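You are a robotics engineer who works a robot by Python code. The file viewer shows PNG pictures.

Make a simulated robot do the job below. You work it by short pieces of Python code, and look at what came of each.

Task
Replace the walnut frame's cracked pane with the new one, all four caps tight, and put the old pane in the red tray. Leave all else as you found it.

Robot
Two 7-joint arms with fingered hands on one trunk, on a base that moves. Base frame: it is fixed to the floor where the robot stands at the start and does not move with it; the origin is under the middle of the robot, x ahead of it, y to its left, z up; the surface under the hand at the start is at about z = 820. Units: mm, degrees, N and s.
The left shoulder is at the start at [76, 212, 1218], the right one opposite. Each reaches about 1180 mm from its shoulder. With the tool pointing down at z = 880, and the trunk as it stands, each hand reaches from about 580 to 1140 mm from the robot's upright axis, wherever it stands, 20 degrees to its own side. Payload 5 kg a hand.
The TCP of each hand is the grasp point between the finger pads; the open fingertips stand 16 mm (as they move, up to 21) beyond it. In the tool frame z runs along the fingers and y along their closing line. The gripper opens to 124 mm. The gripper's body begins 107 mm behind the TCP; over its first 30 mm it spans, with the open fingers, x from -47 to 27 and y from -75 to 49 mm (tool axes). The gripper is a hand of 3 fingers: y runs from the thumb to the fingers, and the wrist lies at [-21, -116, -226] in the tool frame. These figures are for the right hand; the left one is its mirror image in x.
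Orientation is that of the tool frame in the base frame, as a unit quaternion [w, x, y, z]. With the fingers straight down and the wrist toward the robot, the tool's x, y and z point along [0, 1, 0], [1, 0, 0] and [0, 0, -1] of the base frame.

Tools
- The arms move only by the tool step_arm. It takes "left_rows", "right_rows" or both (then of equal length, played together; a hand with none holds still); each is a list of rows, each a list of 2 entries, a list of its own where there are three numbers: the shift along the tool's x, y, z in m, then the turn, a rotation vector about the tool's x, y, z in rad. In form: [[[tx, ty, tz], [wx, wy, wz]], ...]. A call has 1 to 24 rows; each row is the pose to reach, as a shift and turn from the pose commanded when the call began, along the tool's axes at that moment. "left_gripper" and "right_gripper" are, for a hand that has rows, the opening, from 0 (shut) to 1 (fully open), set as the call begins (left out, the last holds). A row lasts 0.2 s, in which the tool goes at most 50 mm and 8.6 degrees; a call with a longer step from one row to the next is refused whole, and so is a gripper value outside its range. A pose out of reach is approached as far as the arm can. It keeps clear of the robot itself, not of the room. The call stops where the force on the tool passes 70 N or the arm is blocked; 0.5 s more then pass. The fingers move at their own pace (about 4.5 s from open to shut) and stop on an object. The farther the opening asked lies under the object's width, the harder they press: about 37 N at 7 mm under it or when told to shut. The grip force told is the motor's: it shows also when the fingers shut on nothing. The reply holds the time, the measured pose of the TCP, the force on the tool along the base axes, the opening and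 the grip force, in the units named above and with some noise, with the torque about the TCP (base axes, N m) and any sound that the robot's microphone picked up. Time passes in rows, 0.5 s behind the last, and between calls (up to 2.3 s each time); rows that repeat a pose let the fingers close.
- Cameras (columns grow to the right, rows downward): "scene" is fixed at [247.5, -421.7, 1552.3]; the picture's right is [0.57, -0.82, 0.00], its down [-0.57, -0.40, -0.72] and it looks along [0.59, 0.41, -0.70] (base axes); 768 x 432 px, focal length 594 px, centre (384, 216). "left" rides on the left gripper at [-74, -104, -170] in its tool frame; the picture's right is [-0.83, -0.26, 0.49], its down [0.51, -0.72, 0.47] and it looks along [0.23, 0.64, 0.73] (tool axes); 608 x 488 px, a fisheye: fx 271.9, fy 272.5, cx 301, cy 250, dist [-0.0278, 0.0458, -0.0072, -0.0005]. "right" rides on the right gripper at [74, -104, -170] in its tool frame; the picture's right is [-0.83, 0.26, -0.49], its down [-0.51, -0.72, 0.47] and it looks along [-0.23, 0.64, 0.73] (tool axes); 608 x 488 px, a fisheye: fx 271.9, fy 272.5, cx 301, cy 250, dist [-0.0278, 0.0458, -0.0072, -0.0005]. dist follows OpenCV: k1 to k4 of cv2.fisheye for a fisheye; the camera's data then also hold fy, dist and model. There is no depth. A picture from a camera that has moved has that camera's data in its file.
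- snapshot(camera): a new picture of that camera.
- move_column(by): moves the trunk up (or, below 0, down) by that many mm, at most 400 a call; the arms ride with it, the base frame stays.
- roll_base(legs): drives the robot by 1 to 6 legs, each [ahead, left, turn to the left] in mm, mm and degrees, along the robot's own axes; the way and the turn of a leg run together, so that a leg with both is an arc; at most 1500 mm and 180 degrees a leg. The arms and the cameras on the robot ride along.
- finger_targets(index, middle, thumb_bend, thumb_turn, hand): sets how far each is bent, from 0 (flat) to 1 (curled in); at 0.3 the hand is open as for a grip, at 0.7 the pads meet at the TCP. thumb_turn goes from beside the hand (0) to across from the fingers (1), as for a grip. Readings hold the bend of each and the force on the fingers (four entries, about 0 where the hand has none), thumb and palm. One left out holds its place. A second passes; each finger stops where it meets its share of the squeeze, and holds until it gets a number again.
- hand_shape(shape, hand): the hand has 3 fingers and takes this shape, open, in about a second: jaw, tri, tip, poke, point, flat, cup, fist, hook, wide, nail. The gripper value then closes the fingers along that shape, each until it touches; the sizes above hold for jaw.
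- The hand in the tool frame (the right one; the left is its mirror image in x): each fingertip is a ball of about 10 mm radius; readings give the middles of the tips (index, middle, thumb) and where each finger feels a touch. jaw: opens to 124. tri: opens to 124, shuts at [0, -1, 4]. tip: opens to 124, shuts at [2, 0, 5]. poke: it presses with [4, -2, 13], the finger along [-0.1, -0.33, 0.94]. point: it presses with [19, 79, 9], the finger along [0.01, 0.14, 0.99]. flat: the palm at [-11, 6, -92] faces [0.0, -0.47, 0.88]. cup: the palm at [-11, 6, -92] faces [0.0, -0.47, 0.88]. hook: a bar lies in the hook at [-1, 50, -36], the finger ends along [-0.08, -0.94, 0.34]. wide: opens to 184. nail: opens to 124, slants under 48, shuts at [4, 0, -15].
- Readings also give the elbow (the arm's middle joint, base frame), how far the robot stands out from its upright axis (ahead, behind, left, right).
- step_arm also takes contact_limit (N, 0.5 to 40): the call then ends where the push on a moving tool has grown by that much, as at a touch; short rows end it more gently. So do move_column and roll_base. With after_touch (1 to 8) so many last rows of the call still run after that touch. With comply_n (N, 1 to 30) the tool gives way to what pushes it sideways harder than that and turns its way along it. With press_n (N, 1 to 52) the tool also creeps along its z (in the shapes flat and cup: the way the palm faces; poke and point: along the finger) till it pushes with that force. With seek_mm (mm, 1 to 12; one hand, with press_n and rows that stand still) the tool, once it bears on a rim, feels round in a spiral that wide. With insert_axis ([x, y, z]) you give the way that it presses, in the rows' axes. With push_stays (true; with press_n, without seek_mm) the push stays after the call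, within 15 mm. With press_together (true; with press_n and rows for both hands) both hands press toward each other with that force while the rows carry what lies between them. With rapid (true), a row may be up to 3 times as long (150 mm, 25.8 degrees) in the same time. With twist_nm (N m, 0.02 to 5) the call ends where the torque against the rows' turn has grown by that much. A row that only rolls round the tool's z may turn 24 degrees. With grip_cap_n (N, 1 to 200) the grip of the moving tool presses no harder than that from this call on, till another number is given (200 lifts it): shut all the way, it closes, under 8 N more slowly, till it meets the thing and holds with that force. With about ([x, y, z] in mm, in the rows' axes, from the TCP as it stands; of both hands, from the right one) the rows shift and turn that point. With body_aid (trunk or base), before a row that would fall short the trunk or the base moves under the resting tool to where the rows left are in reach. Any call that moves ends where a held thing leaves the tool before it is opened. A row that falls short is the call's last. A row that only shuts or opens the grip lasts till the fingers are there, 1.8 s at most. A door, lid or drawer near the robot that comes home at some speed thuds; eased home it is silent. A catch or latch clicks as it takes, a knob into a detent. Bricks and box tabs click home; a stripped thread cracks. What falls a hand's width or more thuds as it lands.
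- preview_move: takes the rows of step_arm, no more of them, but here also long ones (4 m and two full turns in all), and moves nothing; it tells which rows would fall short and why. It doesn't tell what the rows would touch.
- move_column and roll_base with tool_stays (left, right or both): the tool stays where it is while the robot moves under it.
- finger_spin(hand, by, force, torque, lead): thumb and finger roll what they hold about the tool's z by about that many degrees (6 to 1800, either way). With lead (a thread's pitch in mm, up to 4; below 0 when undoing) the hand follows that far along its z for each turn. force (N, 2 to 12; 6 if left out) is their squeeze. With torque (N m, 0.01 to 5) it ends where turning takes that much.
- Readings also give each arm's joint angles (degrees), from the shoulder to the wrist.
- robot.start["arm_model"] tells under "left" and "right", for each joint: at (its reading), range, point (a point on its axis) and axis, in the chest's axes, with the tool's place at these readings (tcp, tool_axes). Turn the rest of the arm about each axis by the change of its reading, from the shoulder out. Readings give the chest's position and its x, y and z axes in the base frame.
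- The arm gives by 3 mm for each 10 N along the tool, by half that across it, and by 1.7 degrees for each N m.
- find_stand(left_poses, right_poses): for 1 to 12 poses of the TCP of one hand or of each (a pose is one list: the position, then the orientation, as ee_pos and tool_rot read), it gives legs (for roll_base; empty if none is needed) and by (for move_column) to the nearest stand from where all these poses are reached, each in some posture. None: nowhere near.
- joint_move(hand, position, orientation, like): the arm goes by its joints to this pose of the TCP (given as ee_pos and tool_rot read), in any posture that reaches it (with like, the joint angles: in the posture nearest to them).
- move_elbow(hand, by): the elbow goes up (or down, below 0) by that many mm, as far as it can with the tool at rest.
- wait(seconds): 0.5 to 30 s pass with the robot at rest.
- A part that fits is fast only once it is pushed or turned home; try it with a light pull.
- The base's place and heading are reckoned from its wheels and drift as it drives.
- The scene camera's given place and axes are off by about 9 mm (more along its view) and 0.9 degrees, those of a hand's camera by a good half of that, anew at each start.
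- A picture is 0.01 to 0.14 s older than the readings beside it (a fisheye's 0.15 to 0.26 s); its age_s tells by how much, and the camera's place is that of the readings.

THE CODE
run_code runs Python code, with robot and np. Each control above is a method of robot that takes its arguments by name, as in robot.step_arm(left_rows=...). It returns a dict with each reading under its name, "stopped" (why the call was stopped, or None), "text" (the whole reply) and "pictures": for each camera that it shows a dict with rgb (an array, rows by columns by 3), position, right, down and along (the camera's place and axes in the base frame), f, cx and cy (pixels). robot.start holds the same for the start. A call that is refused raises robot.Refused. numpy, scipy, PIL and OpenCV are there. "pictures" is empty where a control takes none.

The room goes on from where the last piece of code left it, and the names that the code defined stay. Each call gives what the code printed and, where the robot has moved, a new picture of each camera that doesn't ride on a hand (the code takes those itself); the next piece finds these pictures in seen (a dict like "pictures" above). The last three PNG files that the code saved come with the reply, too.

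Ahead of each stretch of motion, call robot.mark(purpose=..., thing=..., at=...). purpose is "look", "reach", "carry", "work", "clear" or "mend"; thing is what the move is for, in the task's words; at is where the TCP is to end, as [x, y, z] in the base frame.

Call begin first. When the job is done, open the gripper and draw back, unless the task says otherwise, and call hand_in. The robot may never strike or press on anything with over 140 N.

Request:
begin()

```text
The code runs in /workdir/runs/start0.
t: 0.0
left_ee_pos: [642.4, 134.1, 1007.4]
left_tool_rot: [-0.001, 0.707, 0.707, 0.001]
left_contact_force: [-0.4, 0.4, -0.1]
left_torque: [0.01, -0.01, 0.04]
left_gripper_width: 123.6
left_grasp_force: 0.0
left_shape: jaw
left_bend: [0.3, 0.3, 0.3, 0.97]
left_finger forces: [0.0, 0.0, 0.0, 0.1, 0.0, 0.0]
left_fingertips: [[-9.5, 71.8, 3.0], [16.2, 70.6, 5.8], [-0.2, -71.8, 2.1]]
left_joint angles: [77.9, 39.3, -39.6, 130.2, 40.0, -108.1, 55.8]
left_elbow: [386.4, 495.2, 987.4]
right_ee_pos: [583.1, -373.3, 1062.1]
right_tool_rot: [0.001, 0.707, 0.707, 0.0]
right_contact_force: [-0.5, 0.2, -0.2]
right_torque: [0.02, 0.02, 0.0]
right_gripper_width: 123.7
right_grasp_force: 0.1
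right_shape: jaw
right_bend: [0.3, 0.3, 0.3, 0.97]
right_finger forces: [0.0, 0.0, 0.0, 0.0, 0.0, 0.0]
right_fingertips: [[9.0, 71.2, 3.7], [-15.7, 72.2, 5.2], [0.0, -71.6, 2.3]]
right_joint angles: [24.4, 123.5, -2.7, 132.3, 75.1, -37.9, 62.0]
right_elbow: [130.4, -611.4, 1475.5]
trunk travel left (down, up): [-413.0, 150.0]
robot x, y, heading: [-0.9, -0.0, -0.3]
stands out: [738.0, 266.0, 590.0, 709.0]
chest position: [58.8, 0.1, 1228.9]
chest axes: [[0.8764, 0.0, -0.4815], [0.0, 1.0, 0.0], [0.4815, 0.0, 0.8764]]
at 0 s; pictures: scene
```

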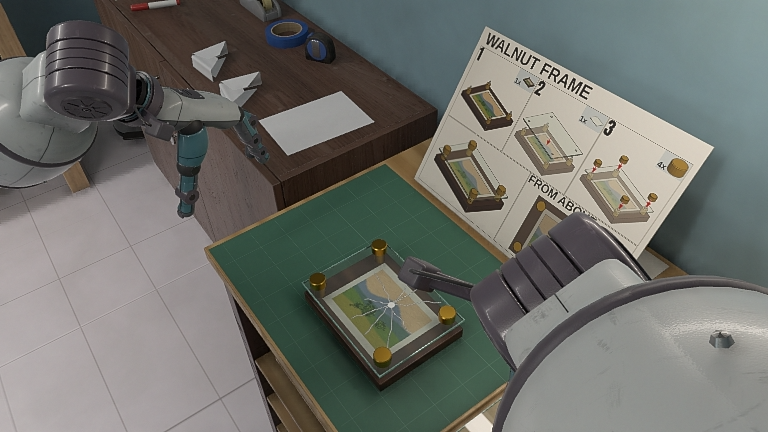

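```python
from PIL import Image
import json
print(robot.start.keys())
print(robot.start['arm_model'])
P={}
for c in ['scene','left','right']:
    r=robot.snapshot(camera=c)
    p=r['pictures'][c]; P[c]=p
    print(c,{k:v for k,v in p.items() if k!='rgb'})
    im=Image.fromarray(p['rgb']); im=im.resize((im.width*2,im.height*2),Image.LANCZOS); im.save(f'{c}0.png')
```

```text
dict_keys(['stopped', 'text', 't', 'left_ee_pos', 'left_tool_rot', 'left_contact_force', 'left_torque', 'left_gripper_width', 'left_grasp_force', 'left_shape', 'left_bend', 'left_finger forces', 'left_fingertips', 'left_joint angles', 'left_elbow', 'right_ee_pos', 'right_tool_rot', 'right_contact_force', 'right_torque', 'right_gripper_width', 'right_grasp_force', 'right_shape', 'right_bend', 'right_finger forces', 'right_fingertips', 'right_joint angles', 'right_elbow', 'trunk travel left (down, up)', 'robot x, y, heading', 'stands out', 'chest position', 'chest axes', 'pictures', 'arm_model'])
{'left': {'at': [77.94, 39.31, -39.61, 130.21, 40.02, -108.1, 55.75], 'range': [[-66.0, 170.0], [-23.0, 147.0], [-147.0, 147.0], [2.0, 144.0], [-164.0, 164.0], [-115.0, 115.0], [-172.0, 172.0]], 'point': [[20.0, 127.9, 0.0], [20.0, 211.7, 0.0], [128.6, 302.6, -23.2], [401.9, 497.1, -53.3], [426.6, 392.0, 44.7], [407.4, 156.0, 229.5], [457.5, 156.1, 206.9]], 'axis': [[0.0, -1.0, 0.0], [0.209, 0.0, 0.9779], [-0.7567, -0.6335, 0.1617], [0.344, -0.5961, -0.7254], [0.0639, 0.7857, -0.6153], [-0.339, -0.5628, -0.7539], [-0.912, -0.0001, 0.4102]], 'slides': [False, False, False, False, False, False, False], 'tcp': [617.4, 134.7, 87.6], 'tool_axes': [[-0.0001, 1.0, 0.0], [0.8764, 0.0001, 0.4815], [0.4815, 0.0, -0.8764]]}, 'right': {'at': [24.4, 123.54, -2.7, 132.34, 75.08, -37.89, 61.96], 'range': [[-66.0, 170.0], [-23.0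, 147.0], [-147.0, 147.0], [2.0, 144.0], [-164.0, 164.0], [-115.0, 115.0], [-172.0, 172.0]], 'point': [[20.0, -128.0, 0.0], [20.0, -211.7, 0.0], [-12.8, -331.4, 72.2], [-56.0, -611.4, 254.3], [78.8, -557.5, 268.2], [330.5, -394.8, 250.1], [380.6, -394.8, 227.5]], 'axis': [[0.0, -1.0, 0.0], [-0.9107, 0.0, -0.4131], [-0.2283, -0.8335, 0.5032], [-0.301, 0.552, 0.7777], [0.8381, 0.5421, -0.0604], [0.3621, -0.4701, 0.8049], [0.912, 0.0, -0.4102]], 'slides': [False, False, False, False, False, False, False], 'tcp': [540.5, -373.4, 108.2], 'tool_axes': [[0.0, 1.0, 0.0], [0.8765, 0.0, 0.4815], [0.4815, 0.0, -0.8765]]}}
scene {'position': array([ 247.5, -421.7, 1552.3]), 'right': array([ 0.5701, -0.8216,  0.    ]), 'down': array([-0.5725, -0.3973, -0.7172]), 'along': array([ 0.5892,  0.4089, -0.6969]), 'f': 593.5, 'cx': 384.0, 'cy': 216.0, 'age_s': 0.071}
left {'position': array([ 538.3,   60.2, 1176.8]), 'right': array([-0.2617, -0.8302, -0.4922]), 'down': array([-0.7217,  0.5069, -0.4714]), 'along': array([ 0.6408,  0.2319, -0.7318]), 'f': 271.9, 'cx': 301.0, 'cy': 250.0, 'fy': 272.5, 'dist': array([-0.0278,  0.0458, -0.0072, -0.0005]), 'model': 'fisheye', 'age_s': 0.224}
right {'position': array([ 481.2, -299.3, 1232.7]), 'right': array([ 0.2633, -0.8297,  0.4922]), 'down': array([-0.7215, -0.508 , -0.4705]), 'along': array([ 0.6404, -0.2312, -0.7324]), 'f': 271.9, 'cx': 301.0, 'cy': 250.0, 'fy': 272.5, 'dist': array([-0.0278,  0.0458, -0.0072, -0.0005]), 'model': 'fisheye', 'age_s': 0.197}
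at 0 s; pictures: scene0.png, left0.png, right0.png
```

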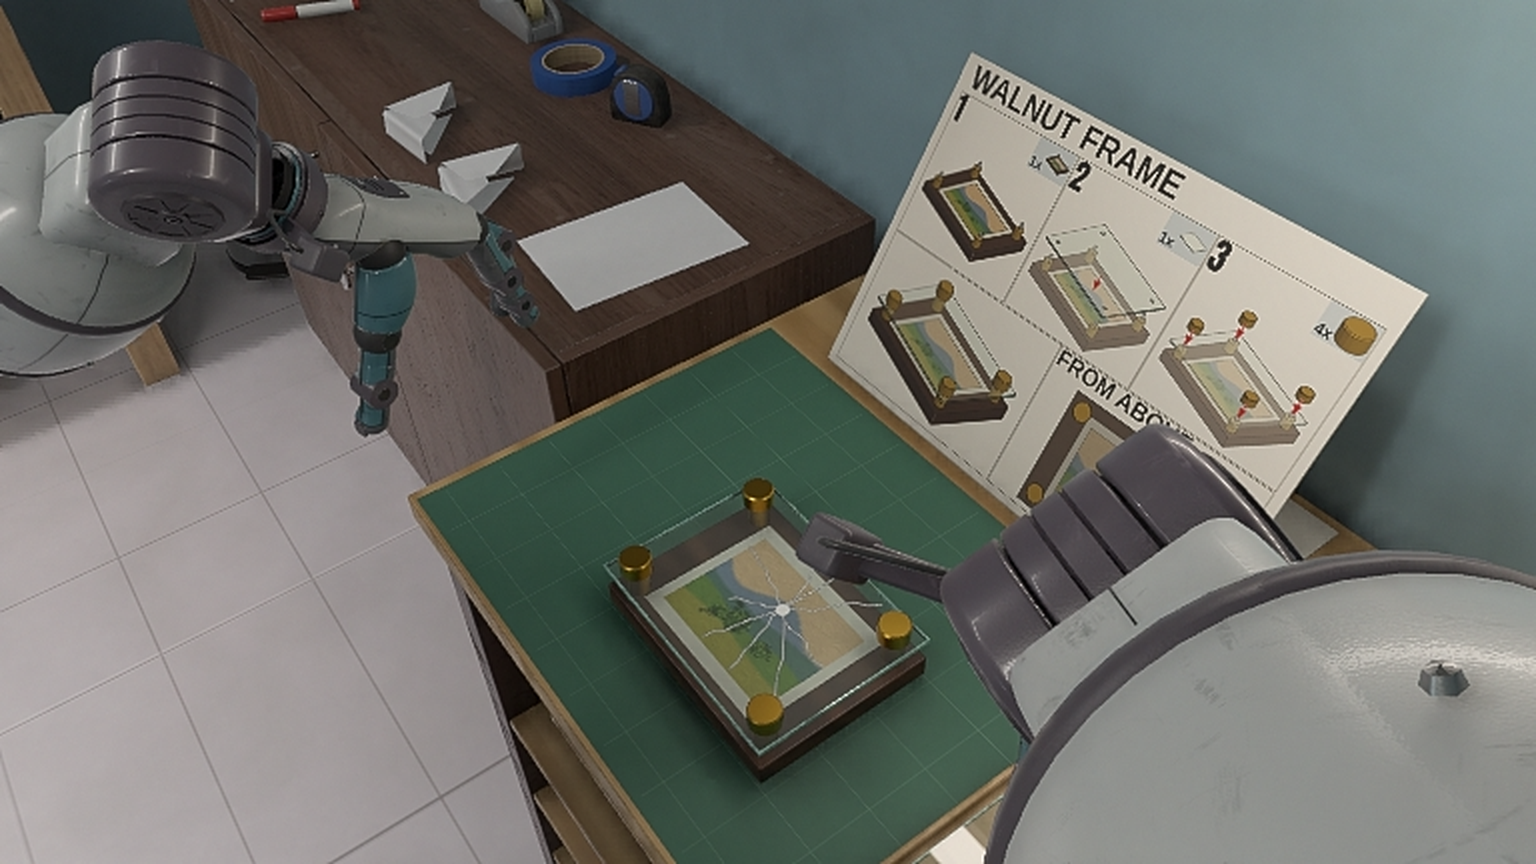

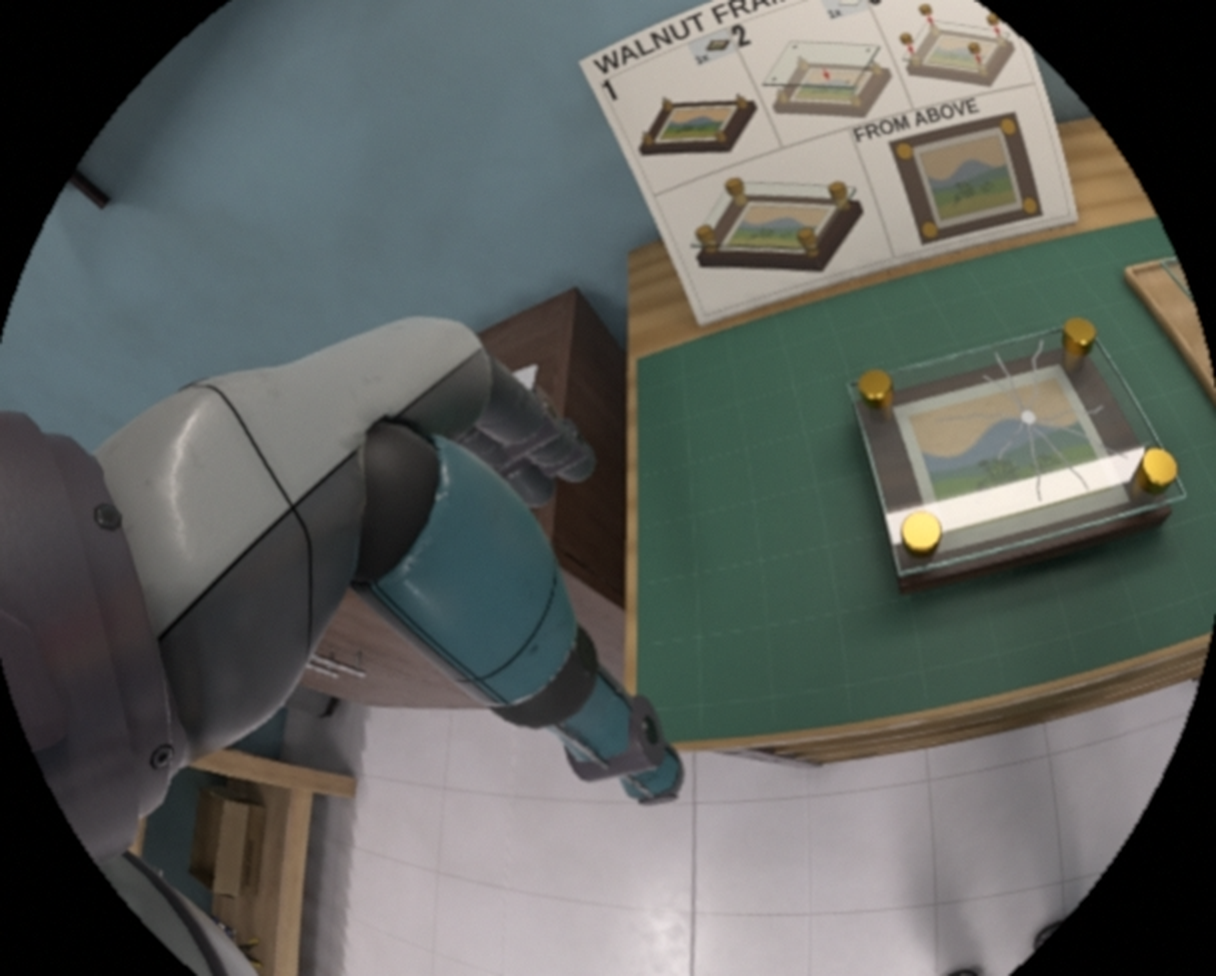

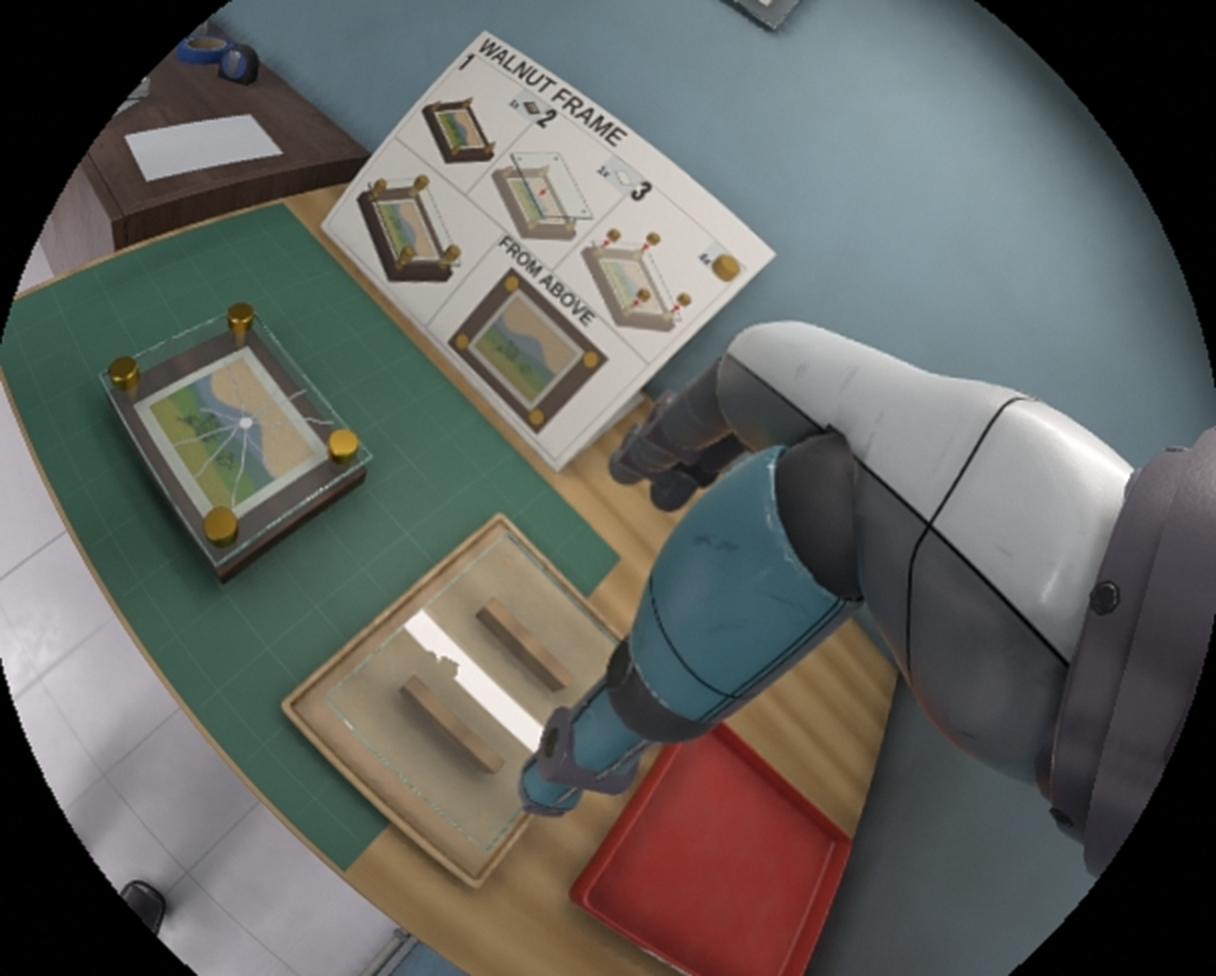

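```python
import cv2
from scipy.spatial.transform import Rotation as Rot, Slerp
from scipy.optimize import least_squares
np.set_printoptions(precision=2,suppress=True)
def snap(c,n=6):
    acc=None; ps=[]
    for i in range(n):
        r=robot.snapshot(camera=c); p=r['pictures'][c]; ps.append(p)
        acc=p['rgb'].astype(np.float32) if acc is None else acc+p['rgb']
    q=dict(p); q['rgb']=acc/n
    for k in ['position','right','down','along']:
        q[k]=np.mean([x[k] for x in ps],0)
    return q
def camR(p):
    M=np.array([p['right'],p['down'],p['along']],float).T
    U,_,Vt=np.linalg.svd(M); return U@Vt
def proj(p,X):
    X=np.asarray(X,float); c=(X-p['position'])@camR(p)
    if p.get('model')=='fisheye':
        r=np.hypot(c[...,0],c[...,1])+1e-12; th=np.arctan2(r,c[...,2]); k=p['dist']
        td=th*(1+k[0]*th**2+k[1]*th**4+k[2]*th**6+k[3]*th**8)
        return np.stack([p['cx']+p['f']*td*c[...,0]/r,p['cy']+p['fy']*td*c[...,1]/r],-1)
    return np.stack([p['cx']+p['f']*c[...,0]/c[...,2],p['cy']+p['f']*c[...,1]/c[...,2]],-1)
def ray(p,uv):
    u,v=uv
    if p.get('model')=='fisheye':
        x=(u-p['cx'])/p['f']; y=(v-p['cy'])/p['fy']; td=np.hypot(x,y)+1e-12; th=td; k=p['dist']
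        for i in range(30):
            th-=(th*(1+k[0]*th**2+k[1]*th**4+k[2]*th**6+k[3]*th**8)-td)/(1+3*k[0]*th**2+5*k[1]*th**4+7*k[2]*th**6+9*k[3]*th**8)
        d=np.array([np.sin(th)*x/td,np.sin(th)*y/td,np.cos(th)])
    else:
        d=np.array([(u-p['cx'])/p['f'],(v-p['cy'])/p['f'],1]); d/=np.linalg.norm(d)
    return camR(p)@d
def onz(p,uv,z):
    d=ray(p,uv); return p['position']+d*(z-p['position'][2])/d[2]
def tri(*obs):
    A=np.zeros((3,3));b=np.zeros(3)
    for p,uv in obs:
        d=ray(p,uv);M=np.eye(3)-np.outer(d,d);A+=M;b+=M@p['position']
    X=np.linalg.solve(A,b)
    return X,[np.round(np.linalg.norm(np.cross(X-p['position'],ray(p,uv))),1) for p,uv in obs]
def u8(a): return np.clip(a,0,255).astype(np.uint8)
def crop(p,box,s,name,pts=None,gain=1,grid=10):
    x0,y0,x1,y1=box
    xs=x0+np.arange(int((x1-x0)*s))/s; ys=y0+np.arange(int((y1-y0)*s))/s
    mx,my=np.meshgrid(xs,ys)
    im=u8(gain*cv2.remap(p['rgb'].astype(np.float32),mx.astype(np.float32),my.astype(np.float32),cv2.INTER_CUBIC)).copy()
    for x in range(int(np.ceil(x0/grid)*grid),int(x1),grid):
        cv2.line(im,(int((x-x0)*s),0),(int((x-x0)*s),8),(255,255,0),1); cv2.putText(im,str(x),(int((x-x0)*s)-10,20),0,0.38,(255,255,0),1)
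    for y in range(int(np.ceil(y0/grid)*grid),int(y1),grid):
        cv2.line(im,(0,int((y-y0)*s)),(8,int((y-y0)*s)),(255,255,0),1); cv2.putText(im,str(y),(10,int((y-y0)*s)+4),0,0.38,(255,255,0),1)
    if pts is not None:
        for q in np.reshape(pts,(-1,2)):
            cv2.circle(im,(int(round((q[0]-x0)*s)),int(round((q[1]-y0)*s))),1,(255,0,255),-1)
    if name: Image.fromarray(im).save(name)
    return im
def ortho(p,z,xr,yr,s,name,pts=None,gain=1,grid=20):
    # up = +x, left = +y
    xs=xr[1]-np.arange(int((xr[1]-xr[0])*s))/s; ys=yr[1]-np.arange(int((yr[1]-yr[0])*s))/s
    Y,X=np.meshgrid(ys,xs); uv=proj(p,np.stack([X,Y,np.full_like(X,z)],-1)).astype(np.float32)
    im=u8(gain*cv2.remap(p['rgb'].astype(np.float32),uv[...,0],uv[...,1],cv2.INTER_CUBIC)).copy()
    for y in range(int(np.ceil(yr[0]/grid)*grid),int(yr[1]),grid):
        c=int((yr[1]-y)*s); cv2.line(im,(c,0),(c,8),(255,255,0),1); cv2.putText(im,str(y),(c-14,20),0,0.36,(255,255,0),1)
    for x in range(int(np.ceil(xr[0]/grid)*grid),int(xr[1]),grid):
        c=int((xr[1]-x)*s); cv2.line(im,(0,c),(8,c),(255,255,0),1); cv2.putText(im,str(x),(10,c+4),0,0.36,(255,255,0),1)
    if pts is not None:
        for q in pts:
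            cv2.circle(im,(int(round((yr[1]-q[1])*s)),int(round((xr[1]-q[0])*s))),1,(255,0,255),-1)
    if name: Image.fromarray(im).save(name)
    return im
S0=snap('scene');L0=snap('left');R0=snap('right')
crop(S0,(290,225,480,400),6,'a.png',gain=1.3)
crop(L0,(410,145,605,310),6,'b.png',gain=1.3)
crop(R0,(130,245,330,450),5,'c.png',gain=1.3)
```

```text
at 0 s; pictures: a.png, b.png, c.png
```

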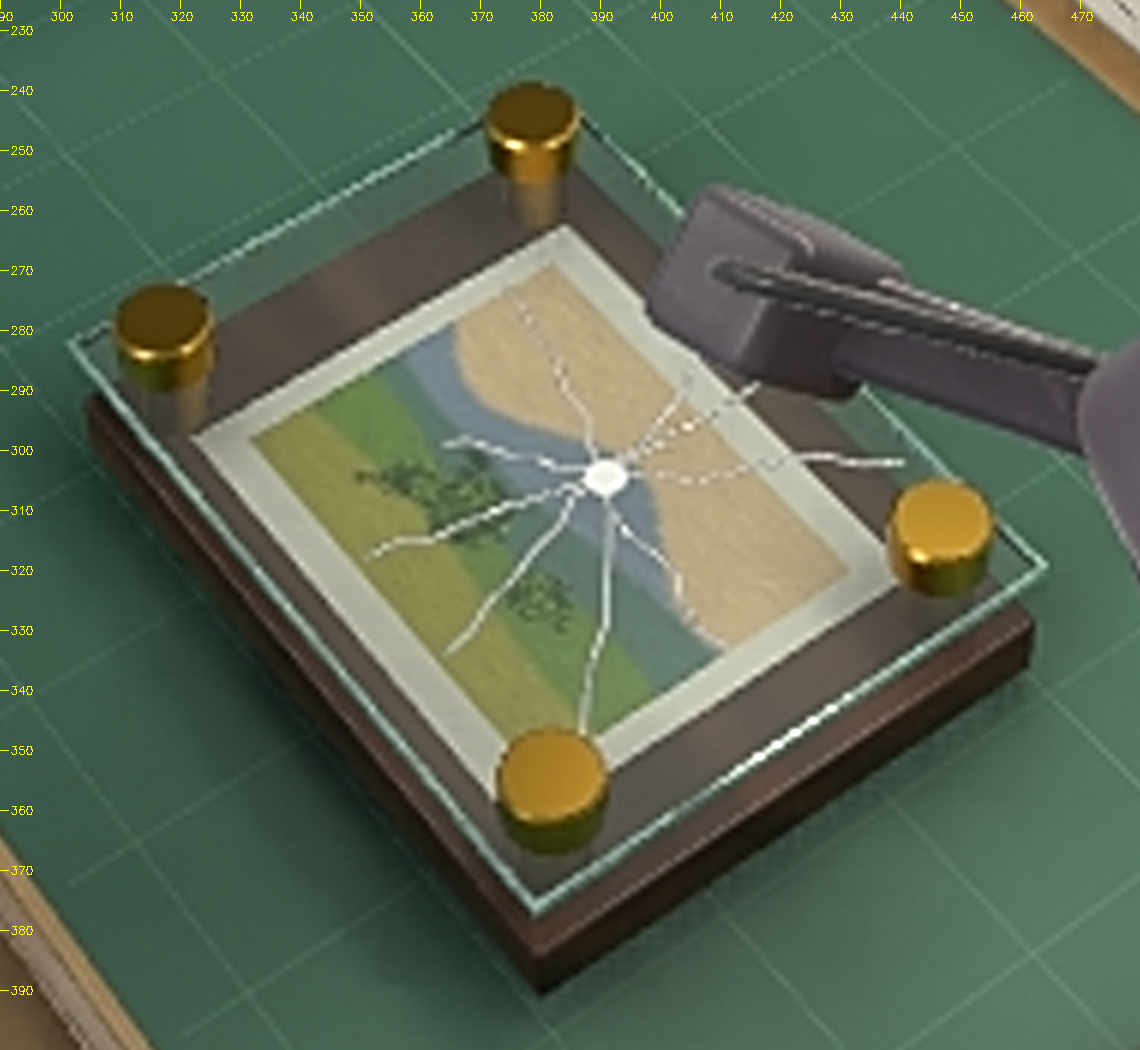

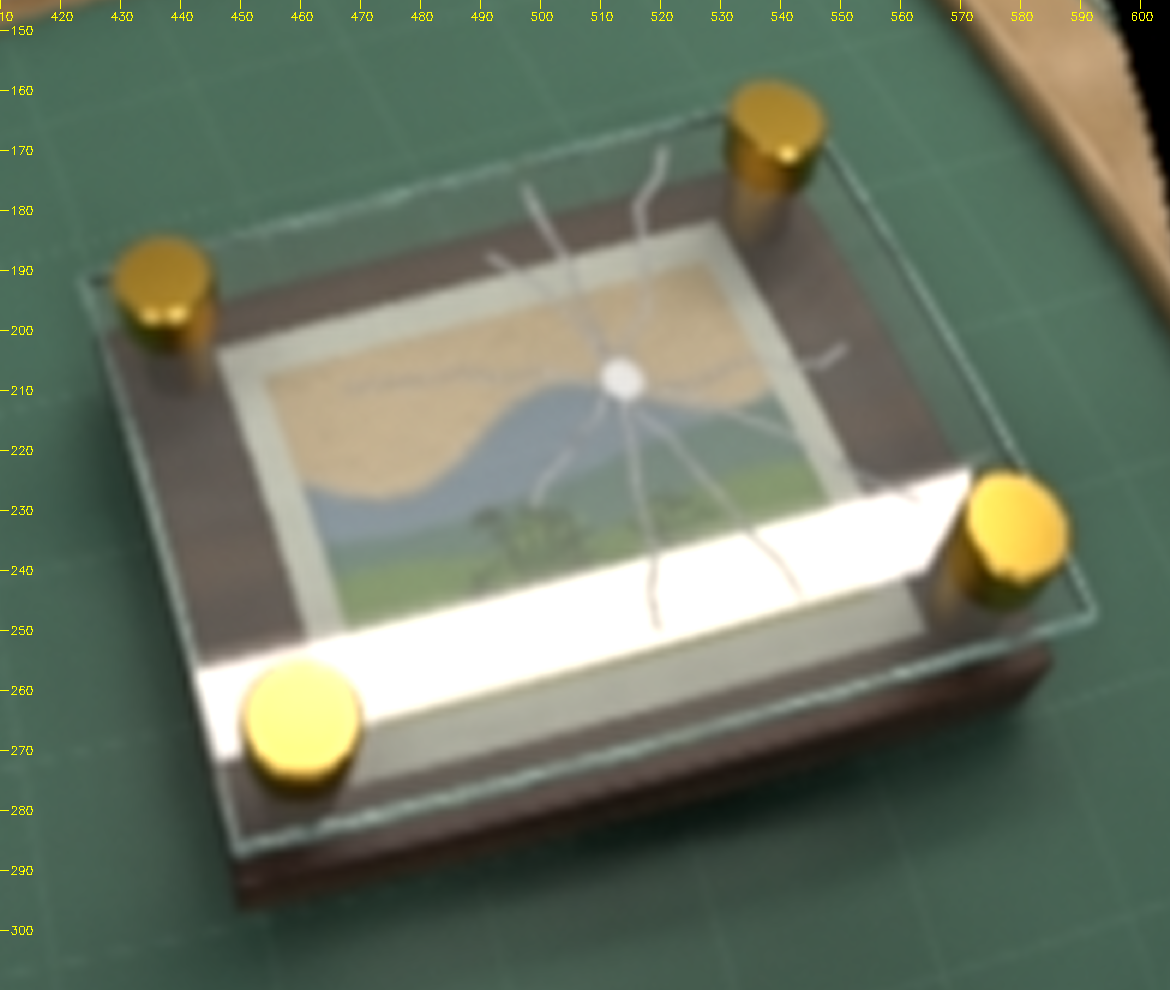

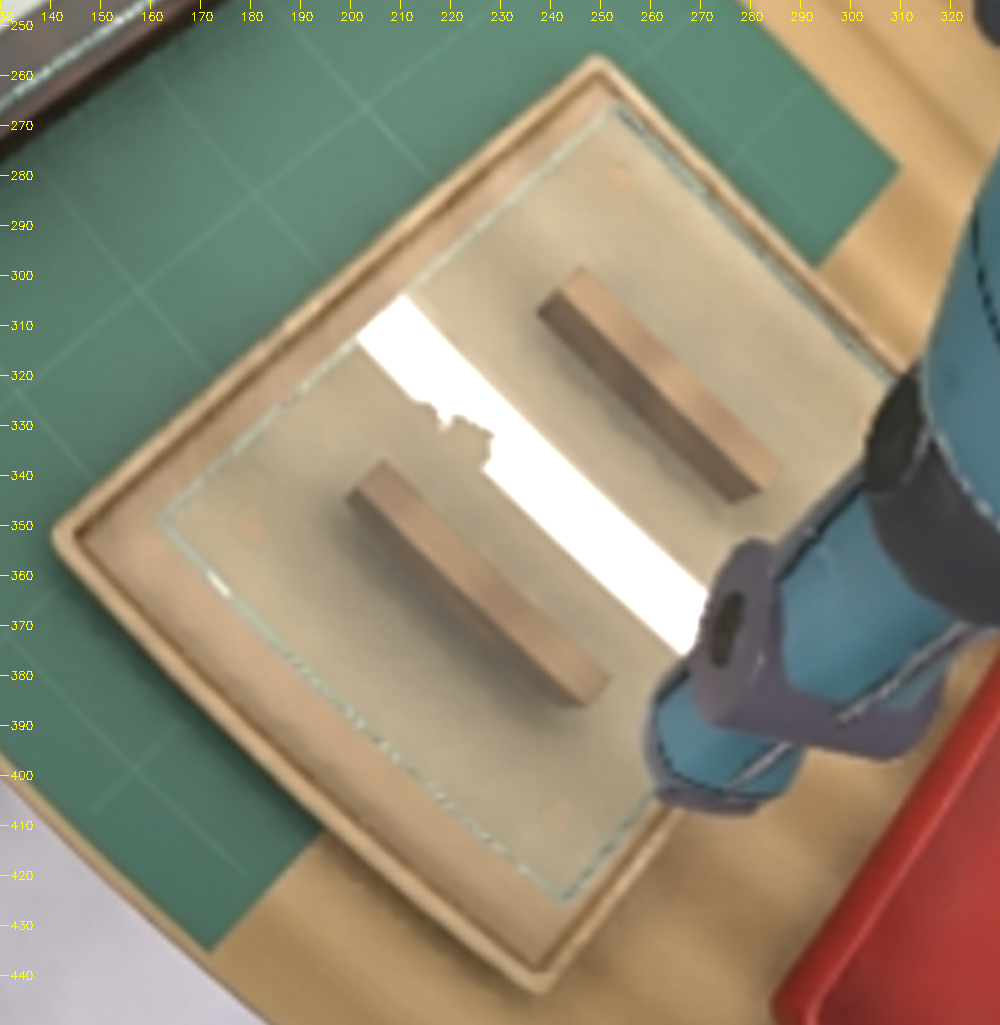

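```python
crop(R0,(40,140,200,300),7,'a.png',gain=1.3)
crop(S0,(410,20,720,270),4,'b.png',gain=1.1,grid=50)
crop(L0,(285,0,545,170),5,'c.png',gain=1.2,grid=50)
```

```text
at 0 s; pictures: a.png, b.png, c.png
```

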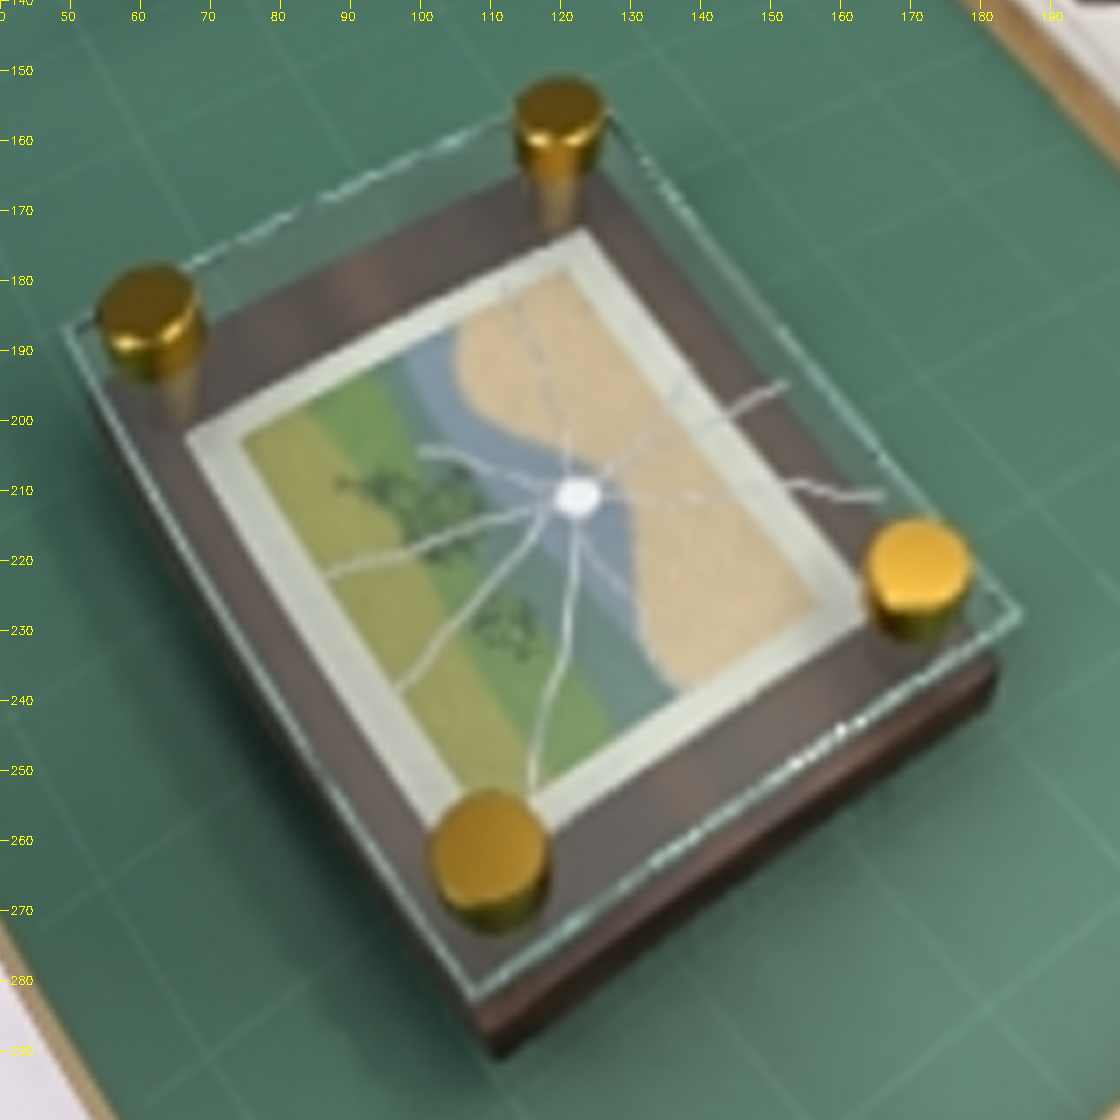

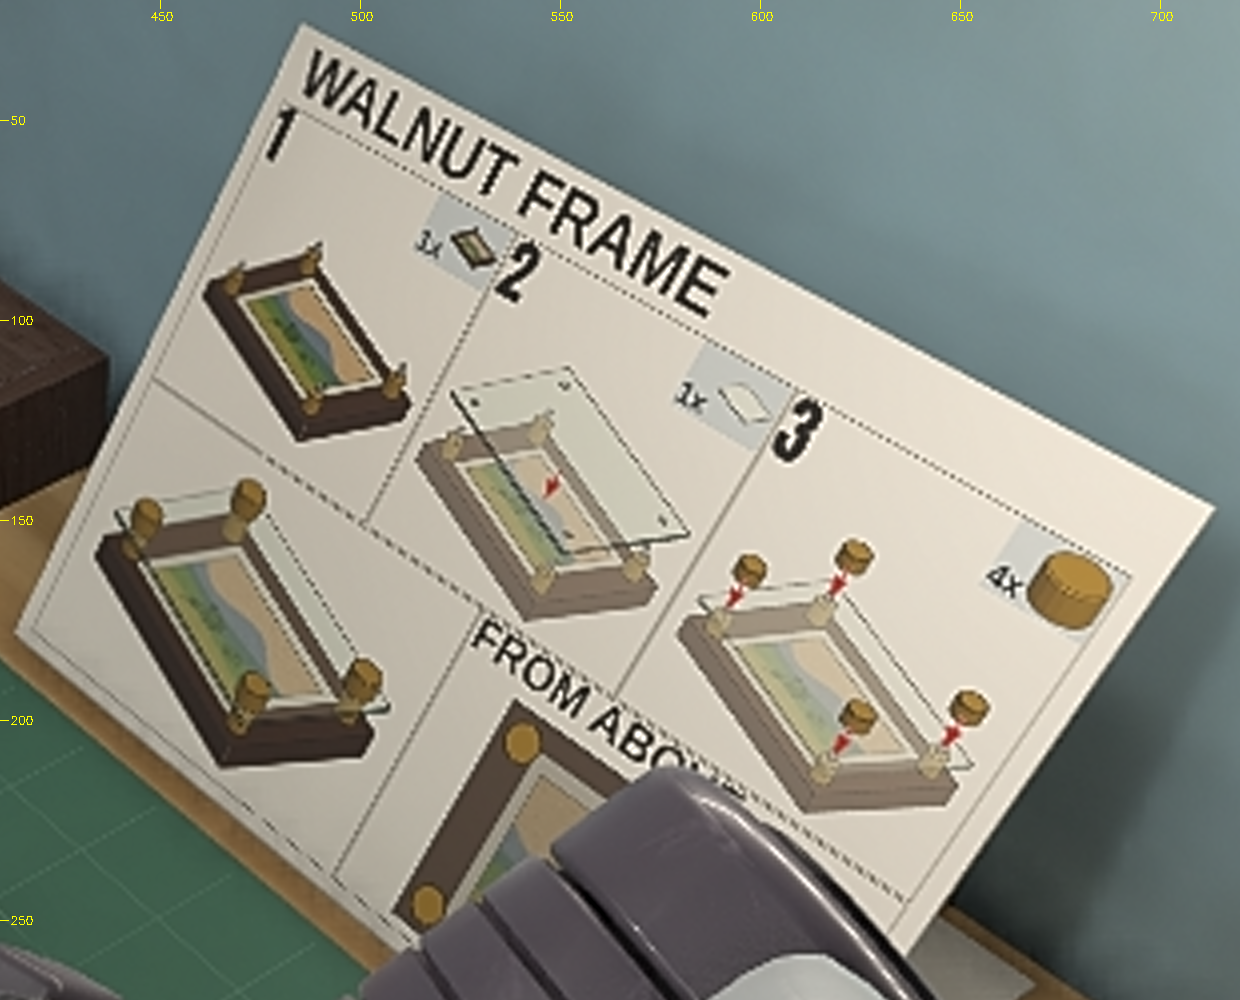

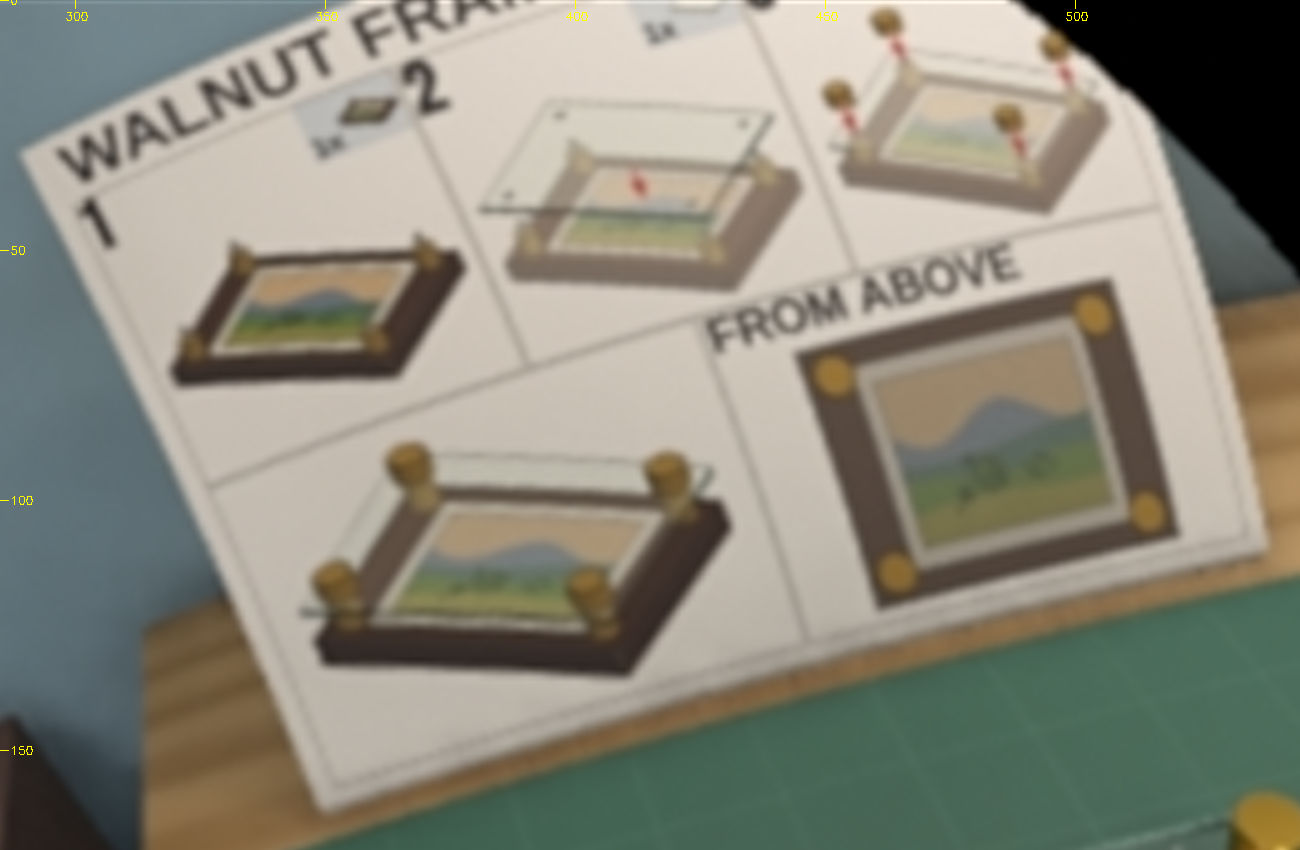

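```python
s=lambda x,y:(290+x/6,225+y/6); l=lambda x,y:(410+x/6,145+y/6); r_=lambda x,y:(40+x/7,140+y/7)
F={'capFL':(s(533,111),l(163,274),r_(561,106)),
'capNL':(s(163,316),l(302,718),r_(148,304)),
'capFR':(s(943,518),l(777,118),r_(920,563)),
'capNR':(s(553,774),l(1017,526),r_(488,848)),
'crack':(s(605,477),l(622,379),r_(577,496)),
'pNL':(s(69,343),l(238,853),r_(66,330)),
'pNR':(s(537,910),l(1096,614),r_(475,998)),
'pFR':(s(1047,565),None,r_(1021,612)),
'matFL':(s(566,224),l(216,350),r_(584,228)),
'matNL':(s(190,438),None,r_(184,437)),
'baseNRb':(s(541,996),l(1025,708),r_(498,1062)),
'baseNRt':(s(539,952),l(1050,655),r_(488,1030)),
}
for k,v in F.items():
    ob=[(p,uv) for p,uv in zip((S0,L0,R0),v) if uv is not None]
    print(k,*tri(*ob), tri(*ob[1:])[0] if len(ob)==3 else '')
ortho(R0,820,(450,1050),(-800,200),1.3,'a.png',grid=50)
ortho(S0,820,(450,1050),(-500,200),1.3,'b.png',grid=50)
ortho(L0,820,(450,1050),(-500,200),1.3,'c.png',grid=50)
```

```text
capFL [752.99 -55.28 889.24] [np.float64(5.2), np.float64(1.2), np.float64(4.9)] [749.62 -52.89 892.99]
capNL [648.63 -18.54 886.44] [np.float64(5.5), np.float64(2.2), np.float64(5.5)] [646.54 -16.12 890.22]
capFR [ 702.57 -206.04  885.08] [np.float64(5.1), np.float64(1.1), np.float64(4.6)] [ 699.27 -202.67  887.89]
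capNR [ 596.66 -169.72  883.46] [np.float64(5.6), np.float64(0.7), np.float64(5.1)] [ 594.62 -166.25  886.19]
crack [ 677.28 -128.94  872.68] [np.float64(5.4), np.float64(0.7), np.float64(5.2)] [ 674.57 -125.74  876.34]
pNL [637.49   3.58 872.55] [np.float64(5.7), np.float64(2.3), np.float64(5.5)] [635.6    5.82 876.65]
pNR [ 574.56 -180.89  869.1 ] [np.float64(5.6), np.float64(0.7), np.float64(5.4)] [ 572.74 -177.35  872.02]
pFR [ 758.78 -212.25  805.45] [np.float64(4.2), np.float64(4.2)] 
matFL [751.88 -65.91 853.85] [np.float64(5.6), np.float64(1.2), np.float64(5.4)] [748.26 -63.3  858.33]
matNL [619.61 -57.94 897.43] [np.float64(1.8), np.float64(1.8)] 
baseNRb [ 575.46 -179.99  829.24] [np.float64(6.5), np.float64(1.5), np.float64(5.3)] [ 573.15 -176.35  832.16]
baseNRt [ 576.43 -180.09  848.24] [np.float64(5.5), np.float64(1.1), np.float64(5.7)] [ 574.61 -176.66  851.33]
at 0 s; pictures: a.png, b.png, c.png
```

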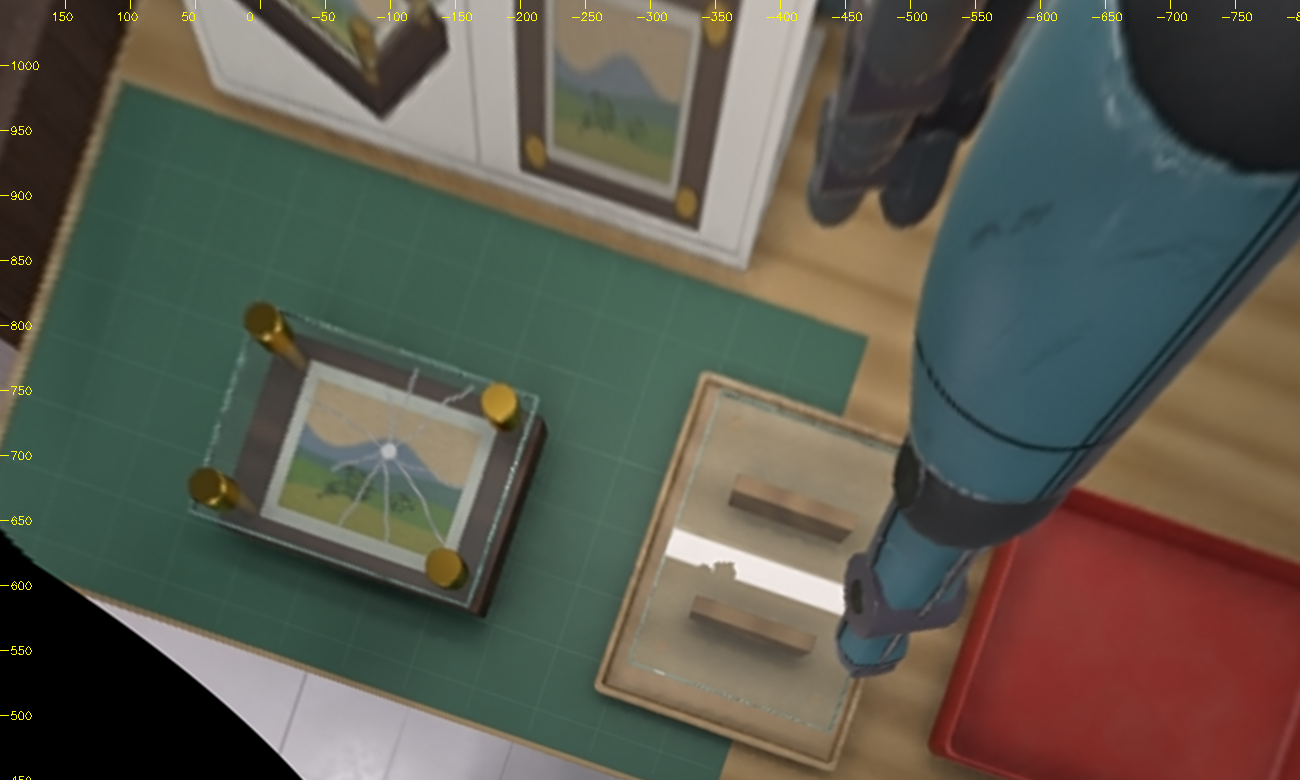

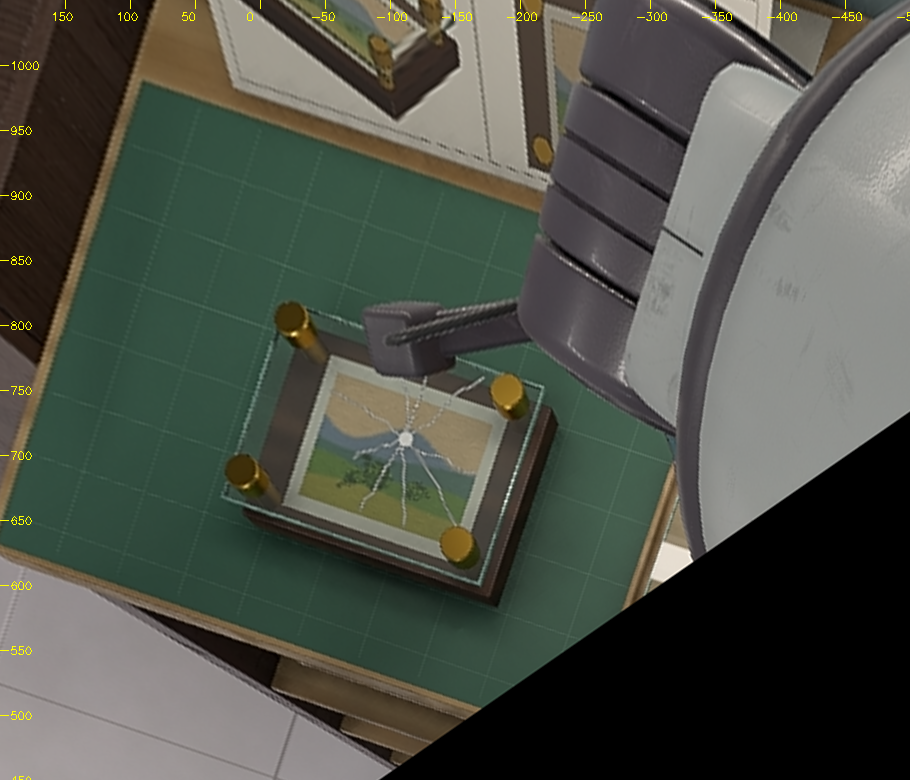

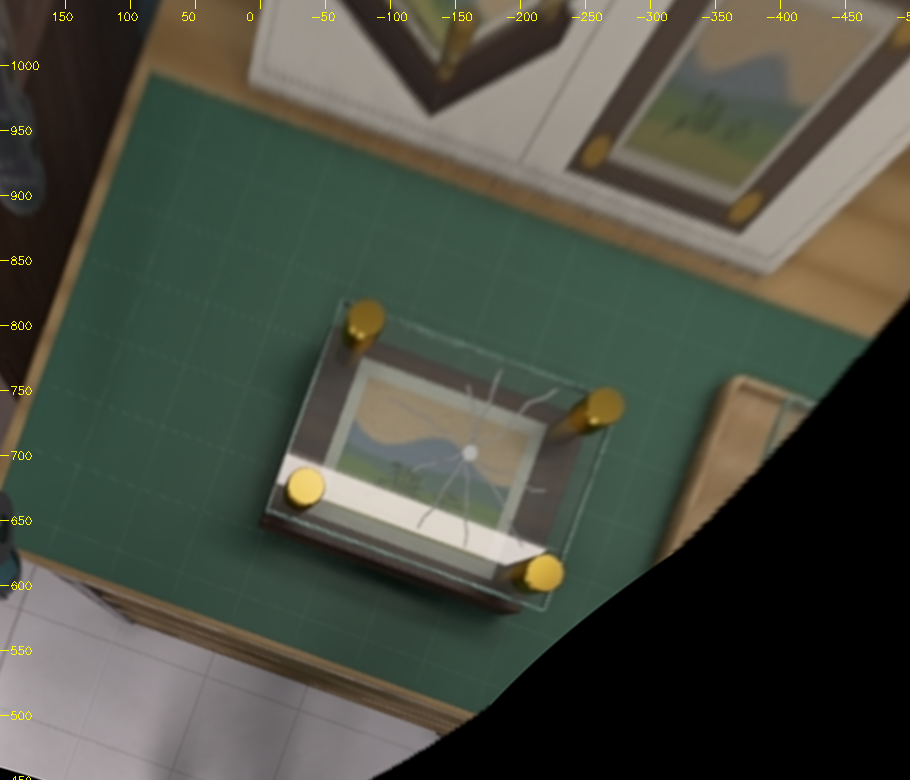

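```python
rs=[robot.snapshot(camera='right') for i in range(8)]
print(rs[0]['text'])
for r in rs:
    p=r['pictures']['right']; print(r.get('t'),r.get('right_ee_pos'),r.get('right_tool_rot'),p['position'],np.round(p['along'],4).tolist())
print(np.std([r['pictures']['right']['rgb'].astype(float) for r in rs],0).mean())
ortho(R0,850,(330,800),(-830,-240),2.2,'a.png',grid=50,gain=1.2)
```

```text
taken
None None None [ 481.2 -299.3 1232.7] [0.6404, -0.2312, -0.7324]
None None None [ 481.2 -299.3 1232.7] [0.6404, -0.2312, -0.7324]
None None None [ 481.2 -299.3 1232.7] [0.6404, -0.2312, -0.7324]
None None None [ 481.2 -299.3 1232.7] [0.6404, -0.2312, -0.7324]
None None None [ 481.2 -299.3 1232.7] [0.6404, -0.2312, -0.7324]
None None None [ 481.2 -299.3 1232.7] [0.6404, -0.2312, -0.7324]
None None None [ 481.2 -299.3 1232.7] [0.6404, -0.2312, -0.7324]
None None None [ 481.2 -299.3 1232.7] [0.6404, -0.2312, -0.7324]
3.9487664199093606
at 0 s; pictures: a.png
```

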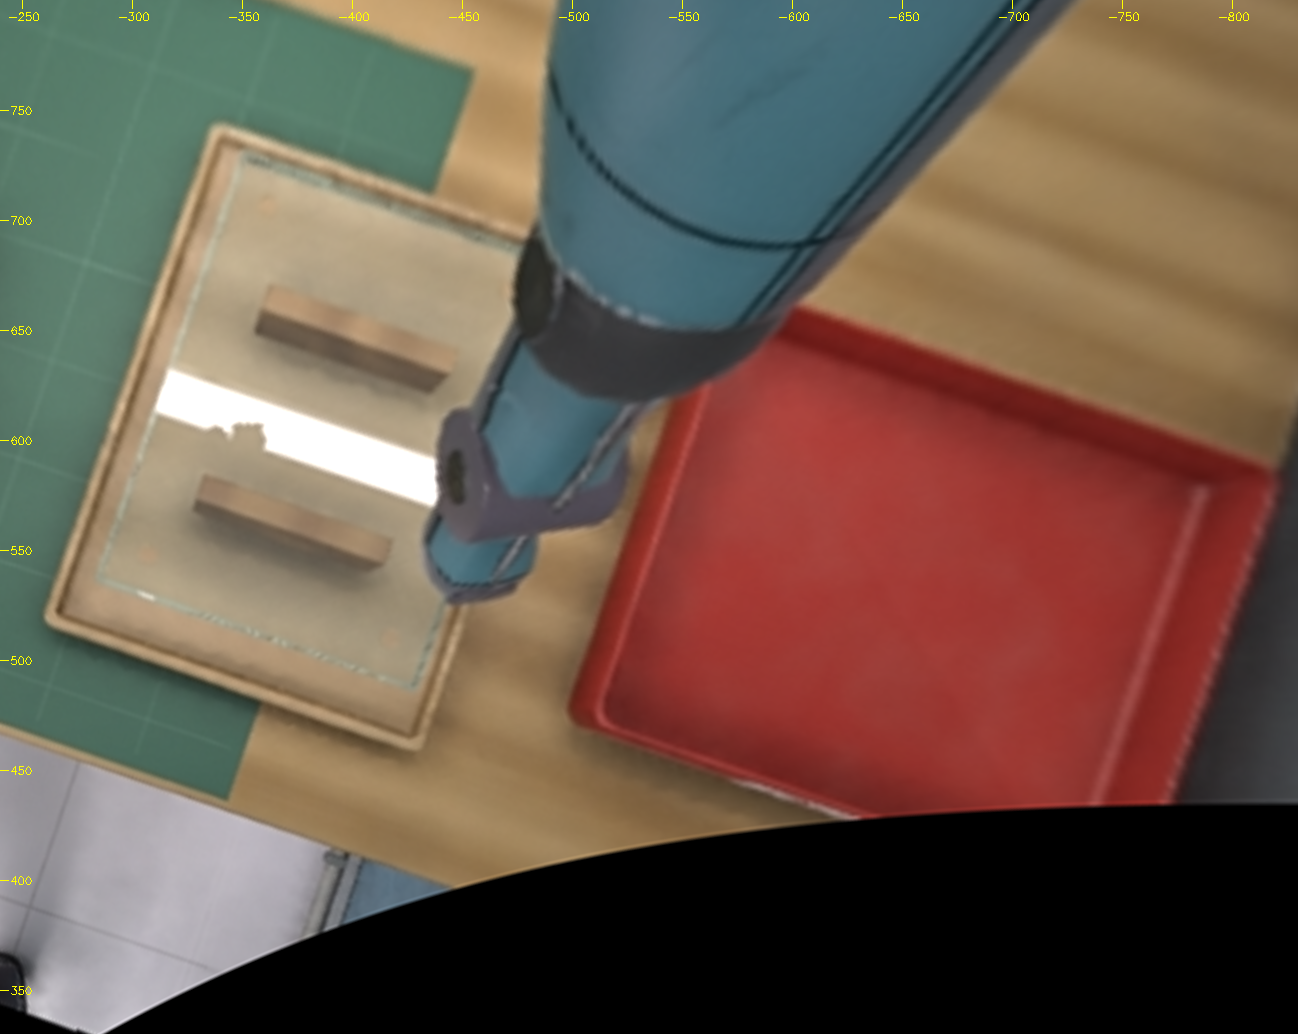

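```python
S0=snap('scene',16);L0=snap('left',16);R0=snap('right',16)
def matview(p,th,o,z,ar,br,s=2):
    ea=np.array([np.cos(th),np.sin(th),0]); eb=np.array([-np.sin(th),np.cos(th),0])
    a=ar[1]-np.arange(int((ar[1]-ar[0])*s))/s; b=br[1]-np.arange(int((br[1]-br[0])*s))/s
    B,A=np.meshgrid(b,a); X=np.array([o[0],o[1],z])+A[...,None]*ea+B[...,None]*eb
    uv=proj(p,X).astype(np.float32)
    return cv2.remap(p['rgb'].astype(np.float32),uv[...,0],uv[...,1],cv2.INTER_CUBIC)
for p,n in ((S0,'a'),(L0,'b'),(R0,'c')):
    im=matview(p,np.radians(-19.2),(980,92),826,(-400,20),(-630,20))
    g=im[...,1]; h=g-cv2.GaussianBlur(g,(0,0),8)
    Image.fromarray(u8(im*0.7+40+np.clip(h*12,-50,90)[...,None])).save(n+'.png')
```

```text
at 0 s; pictures: a.png, b.png, c.png
```

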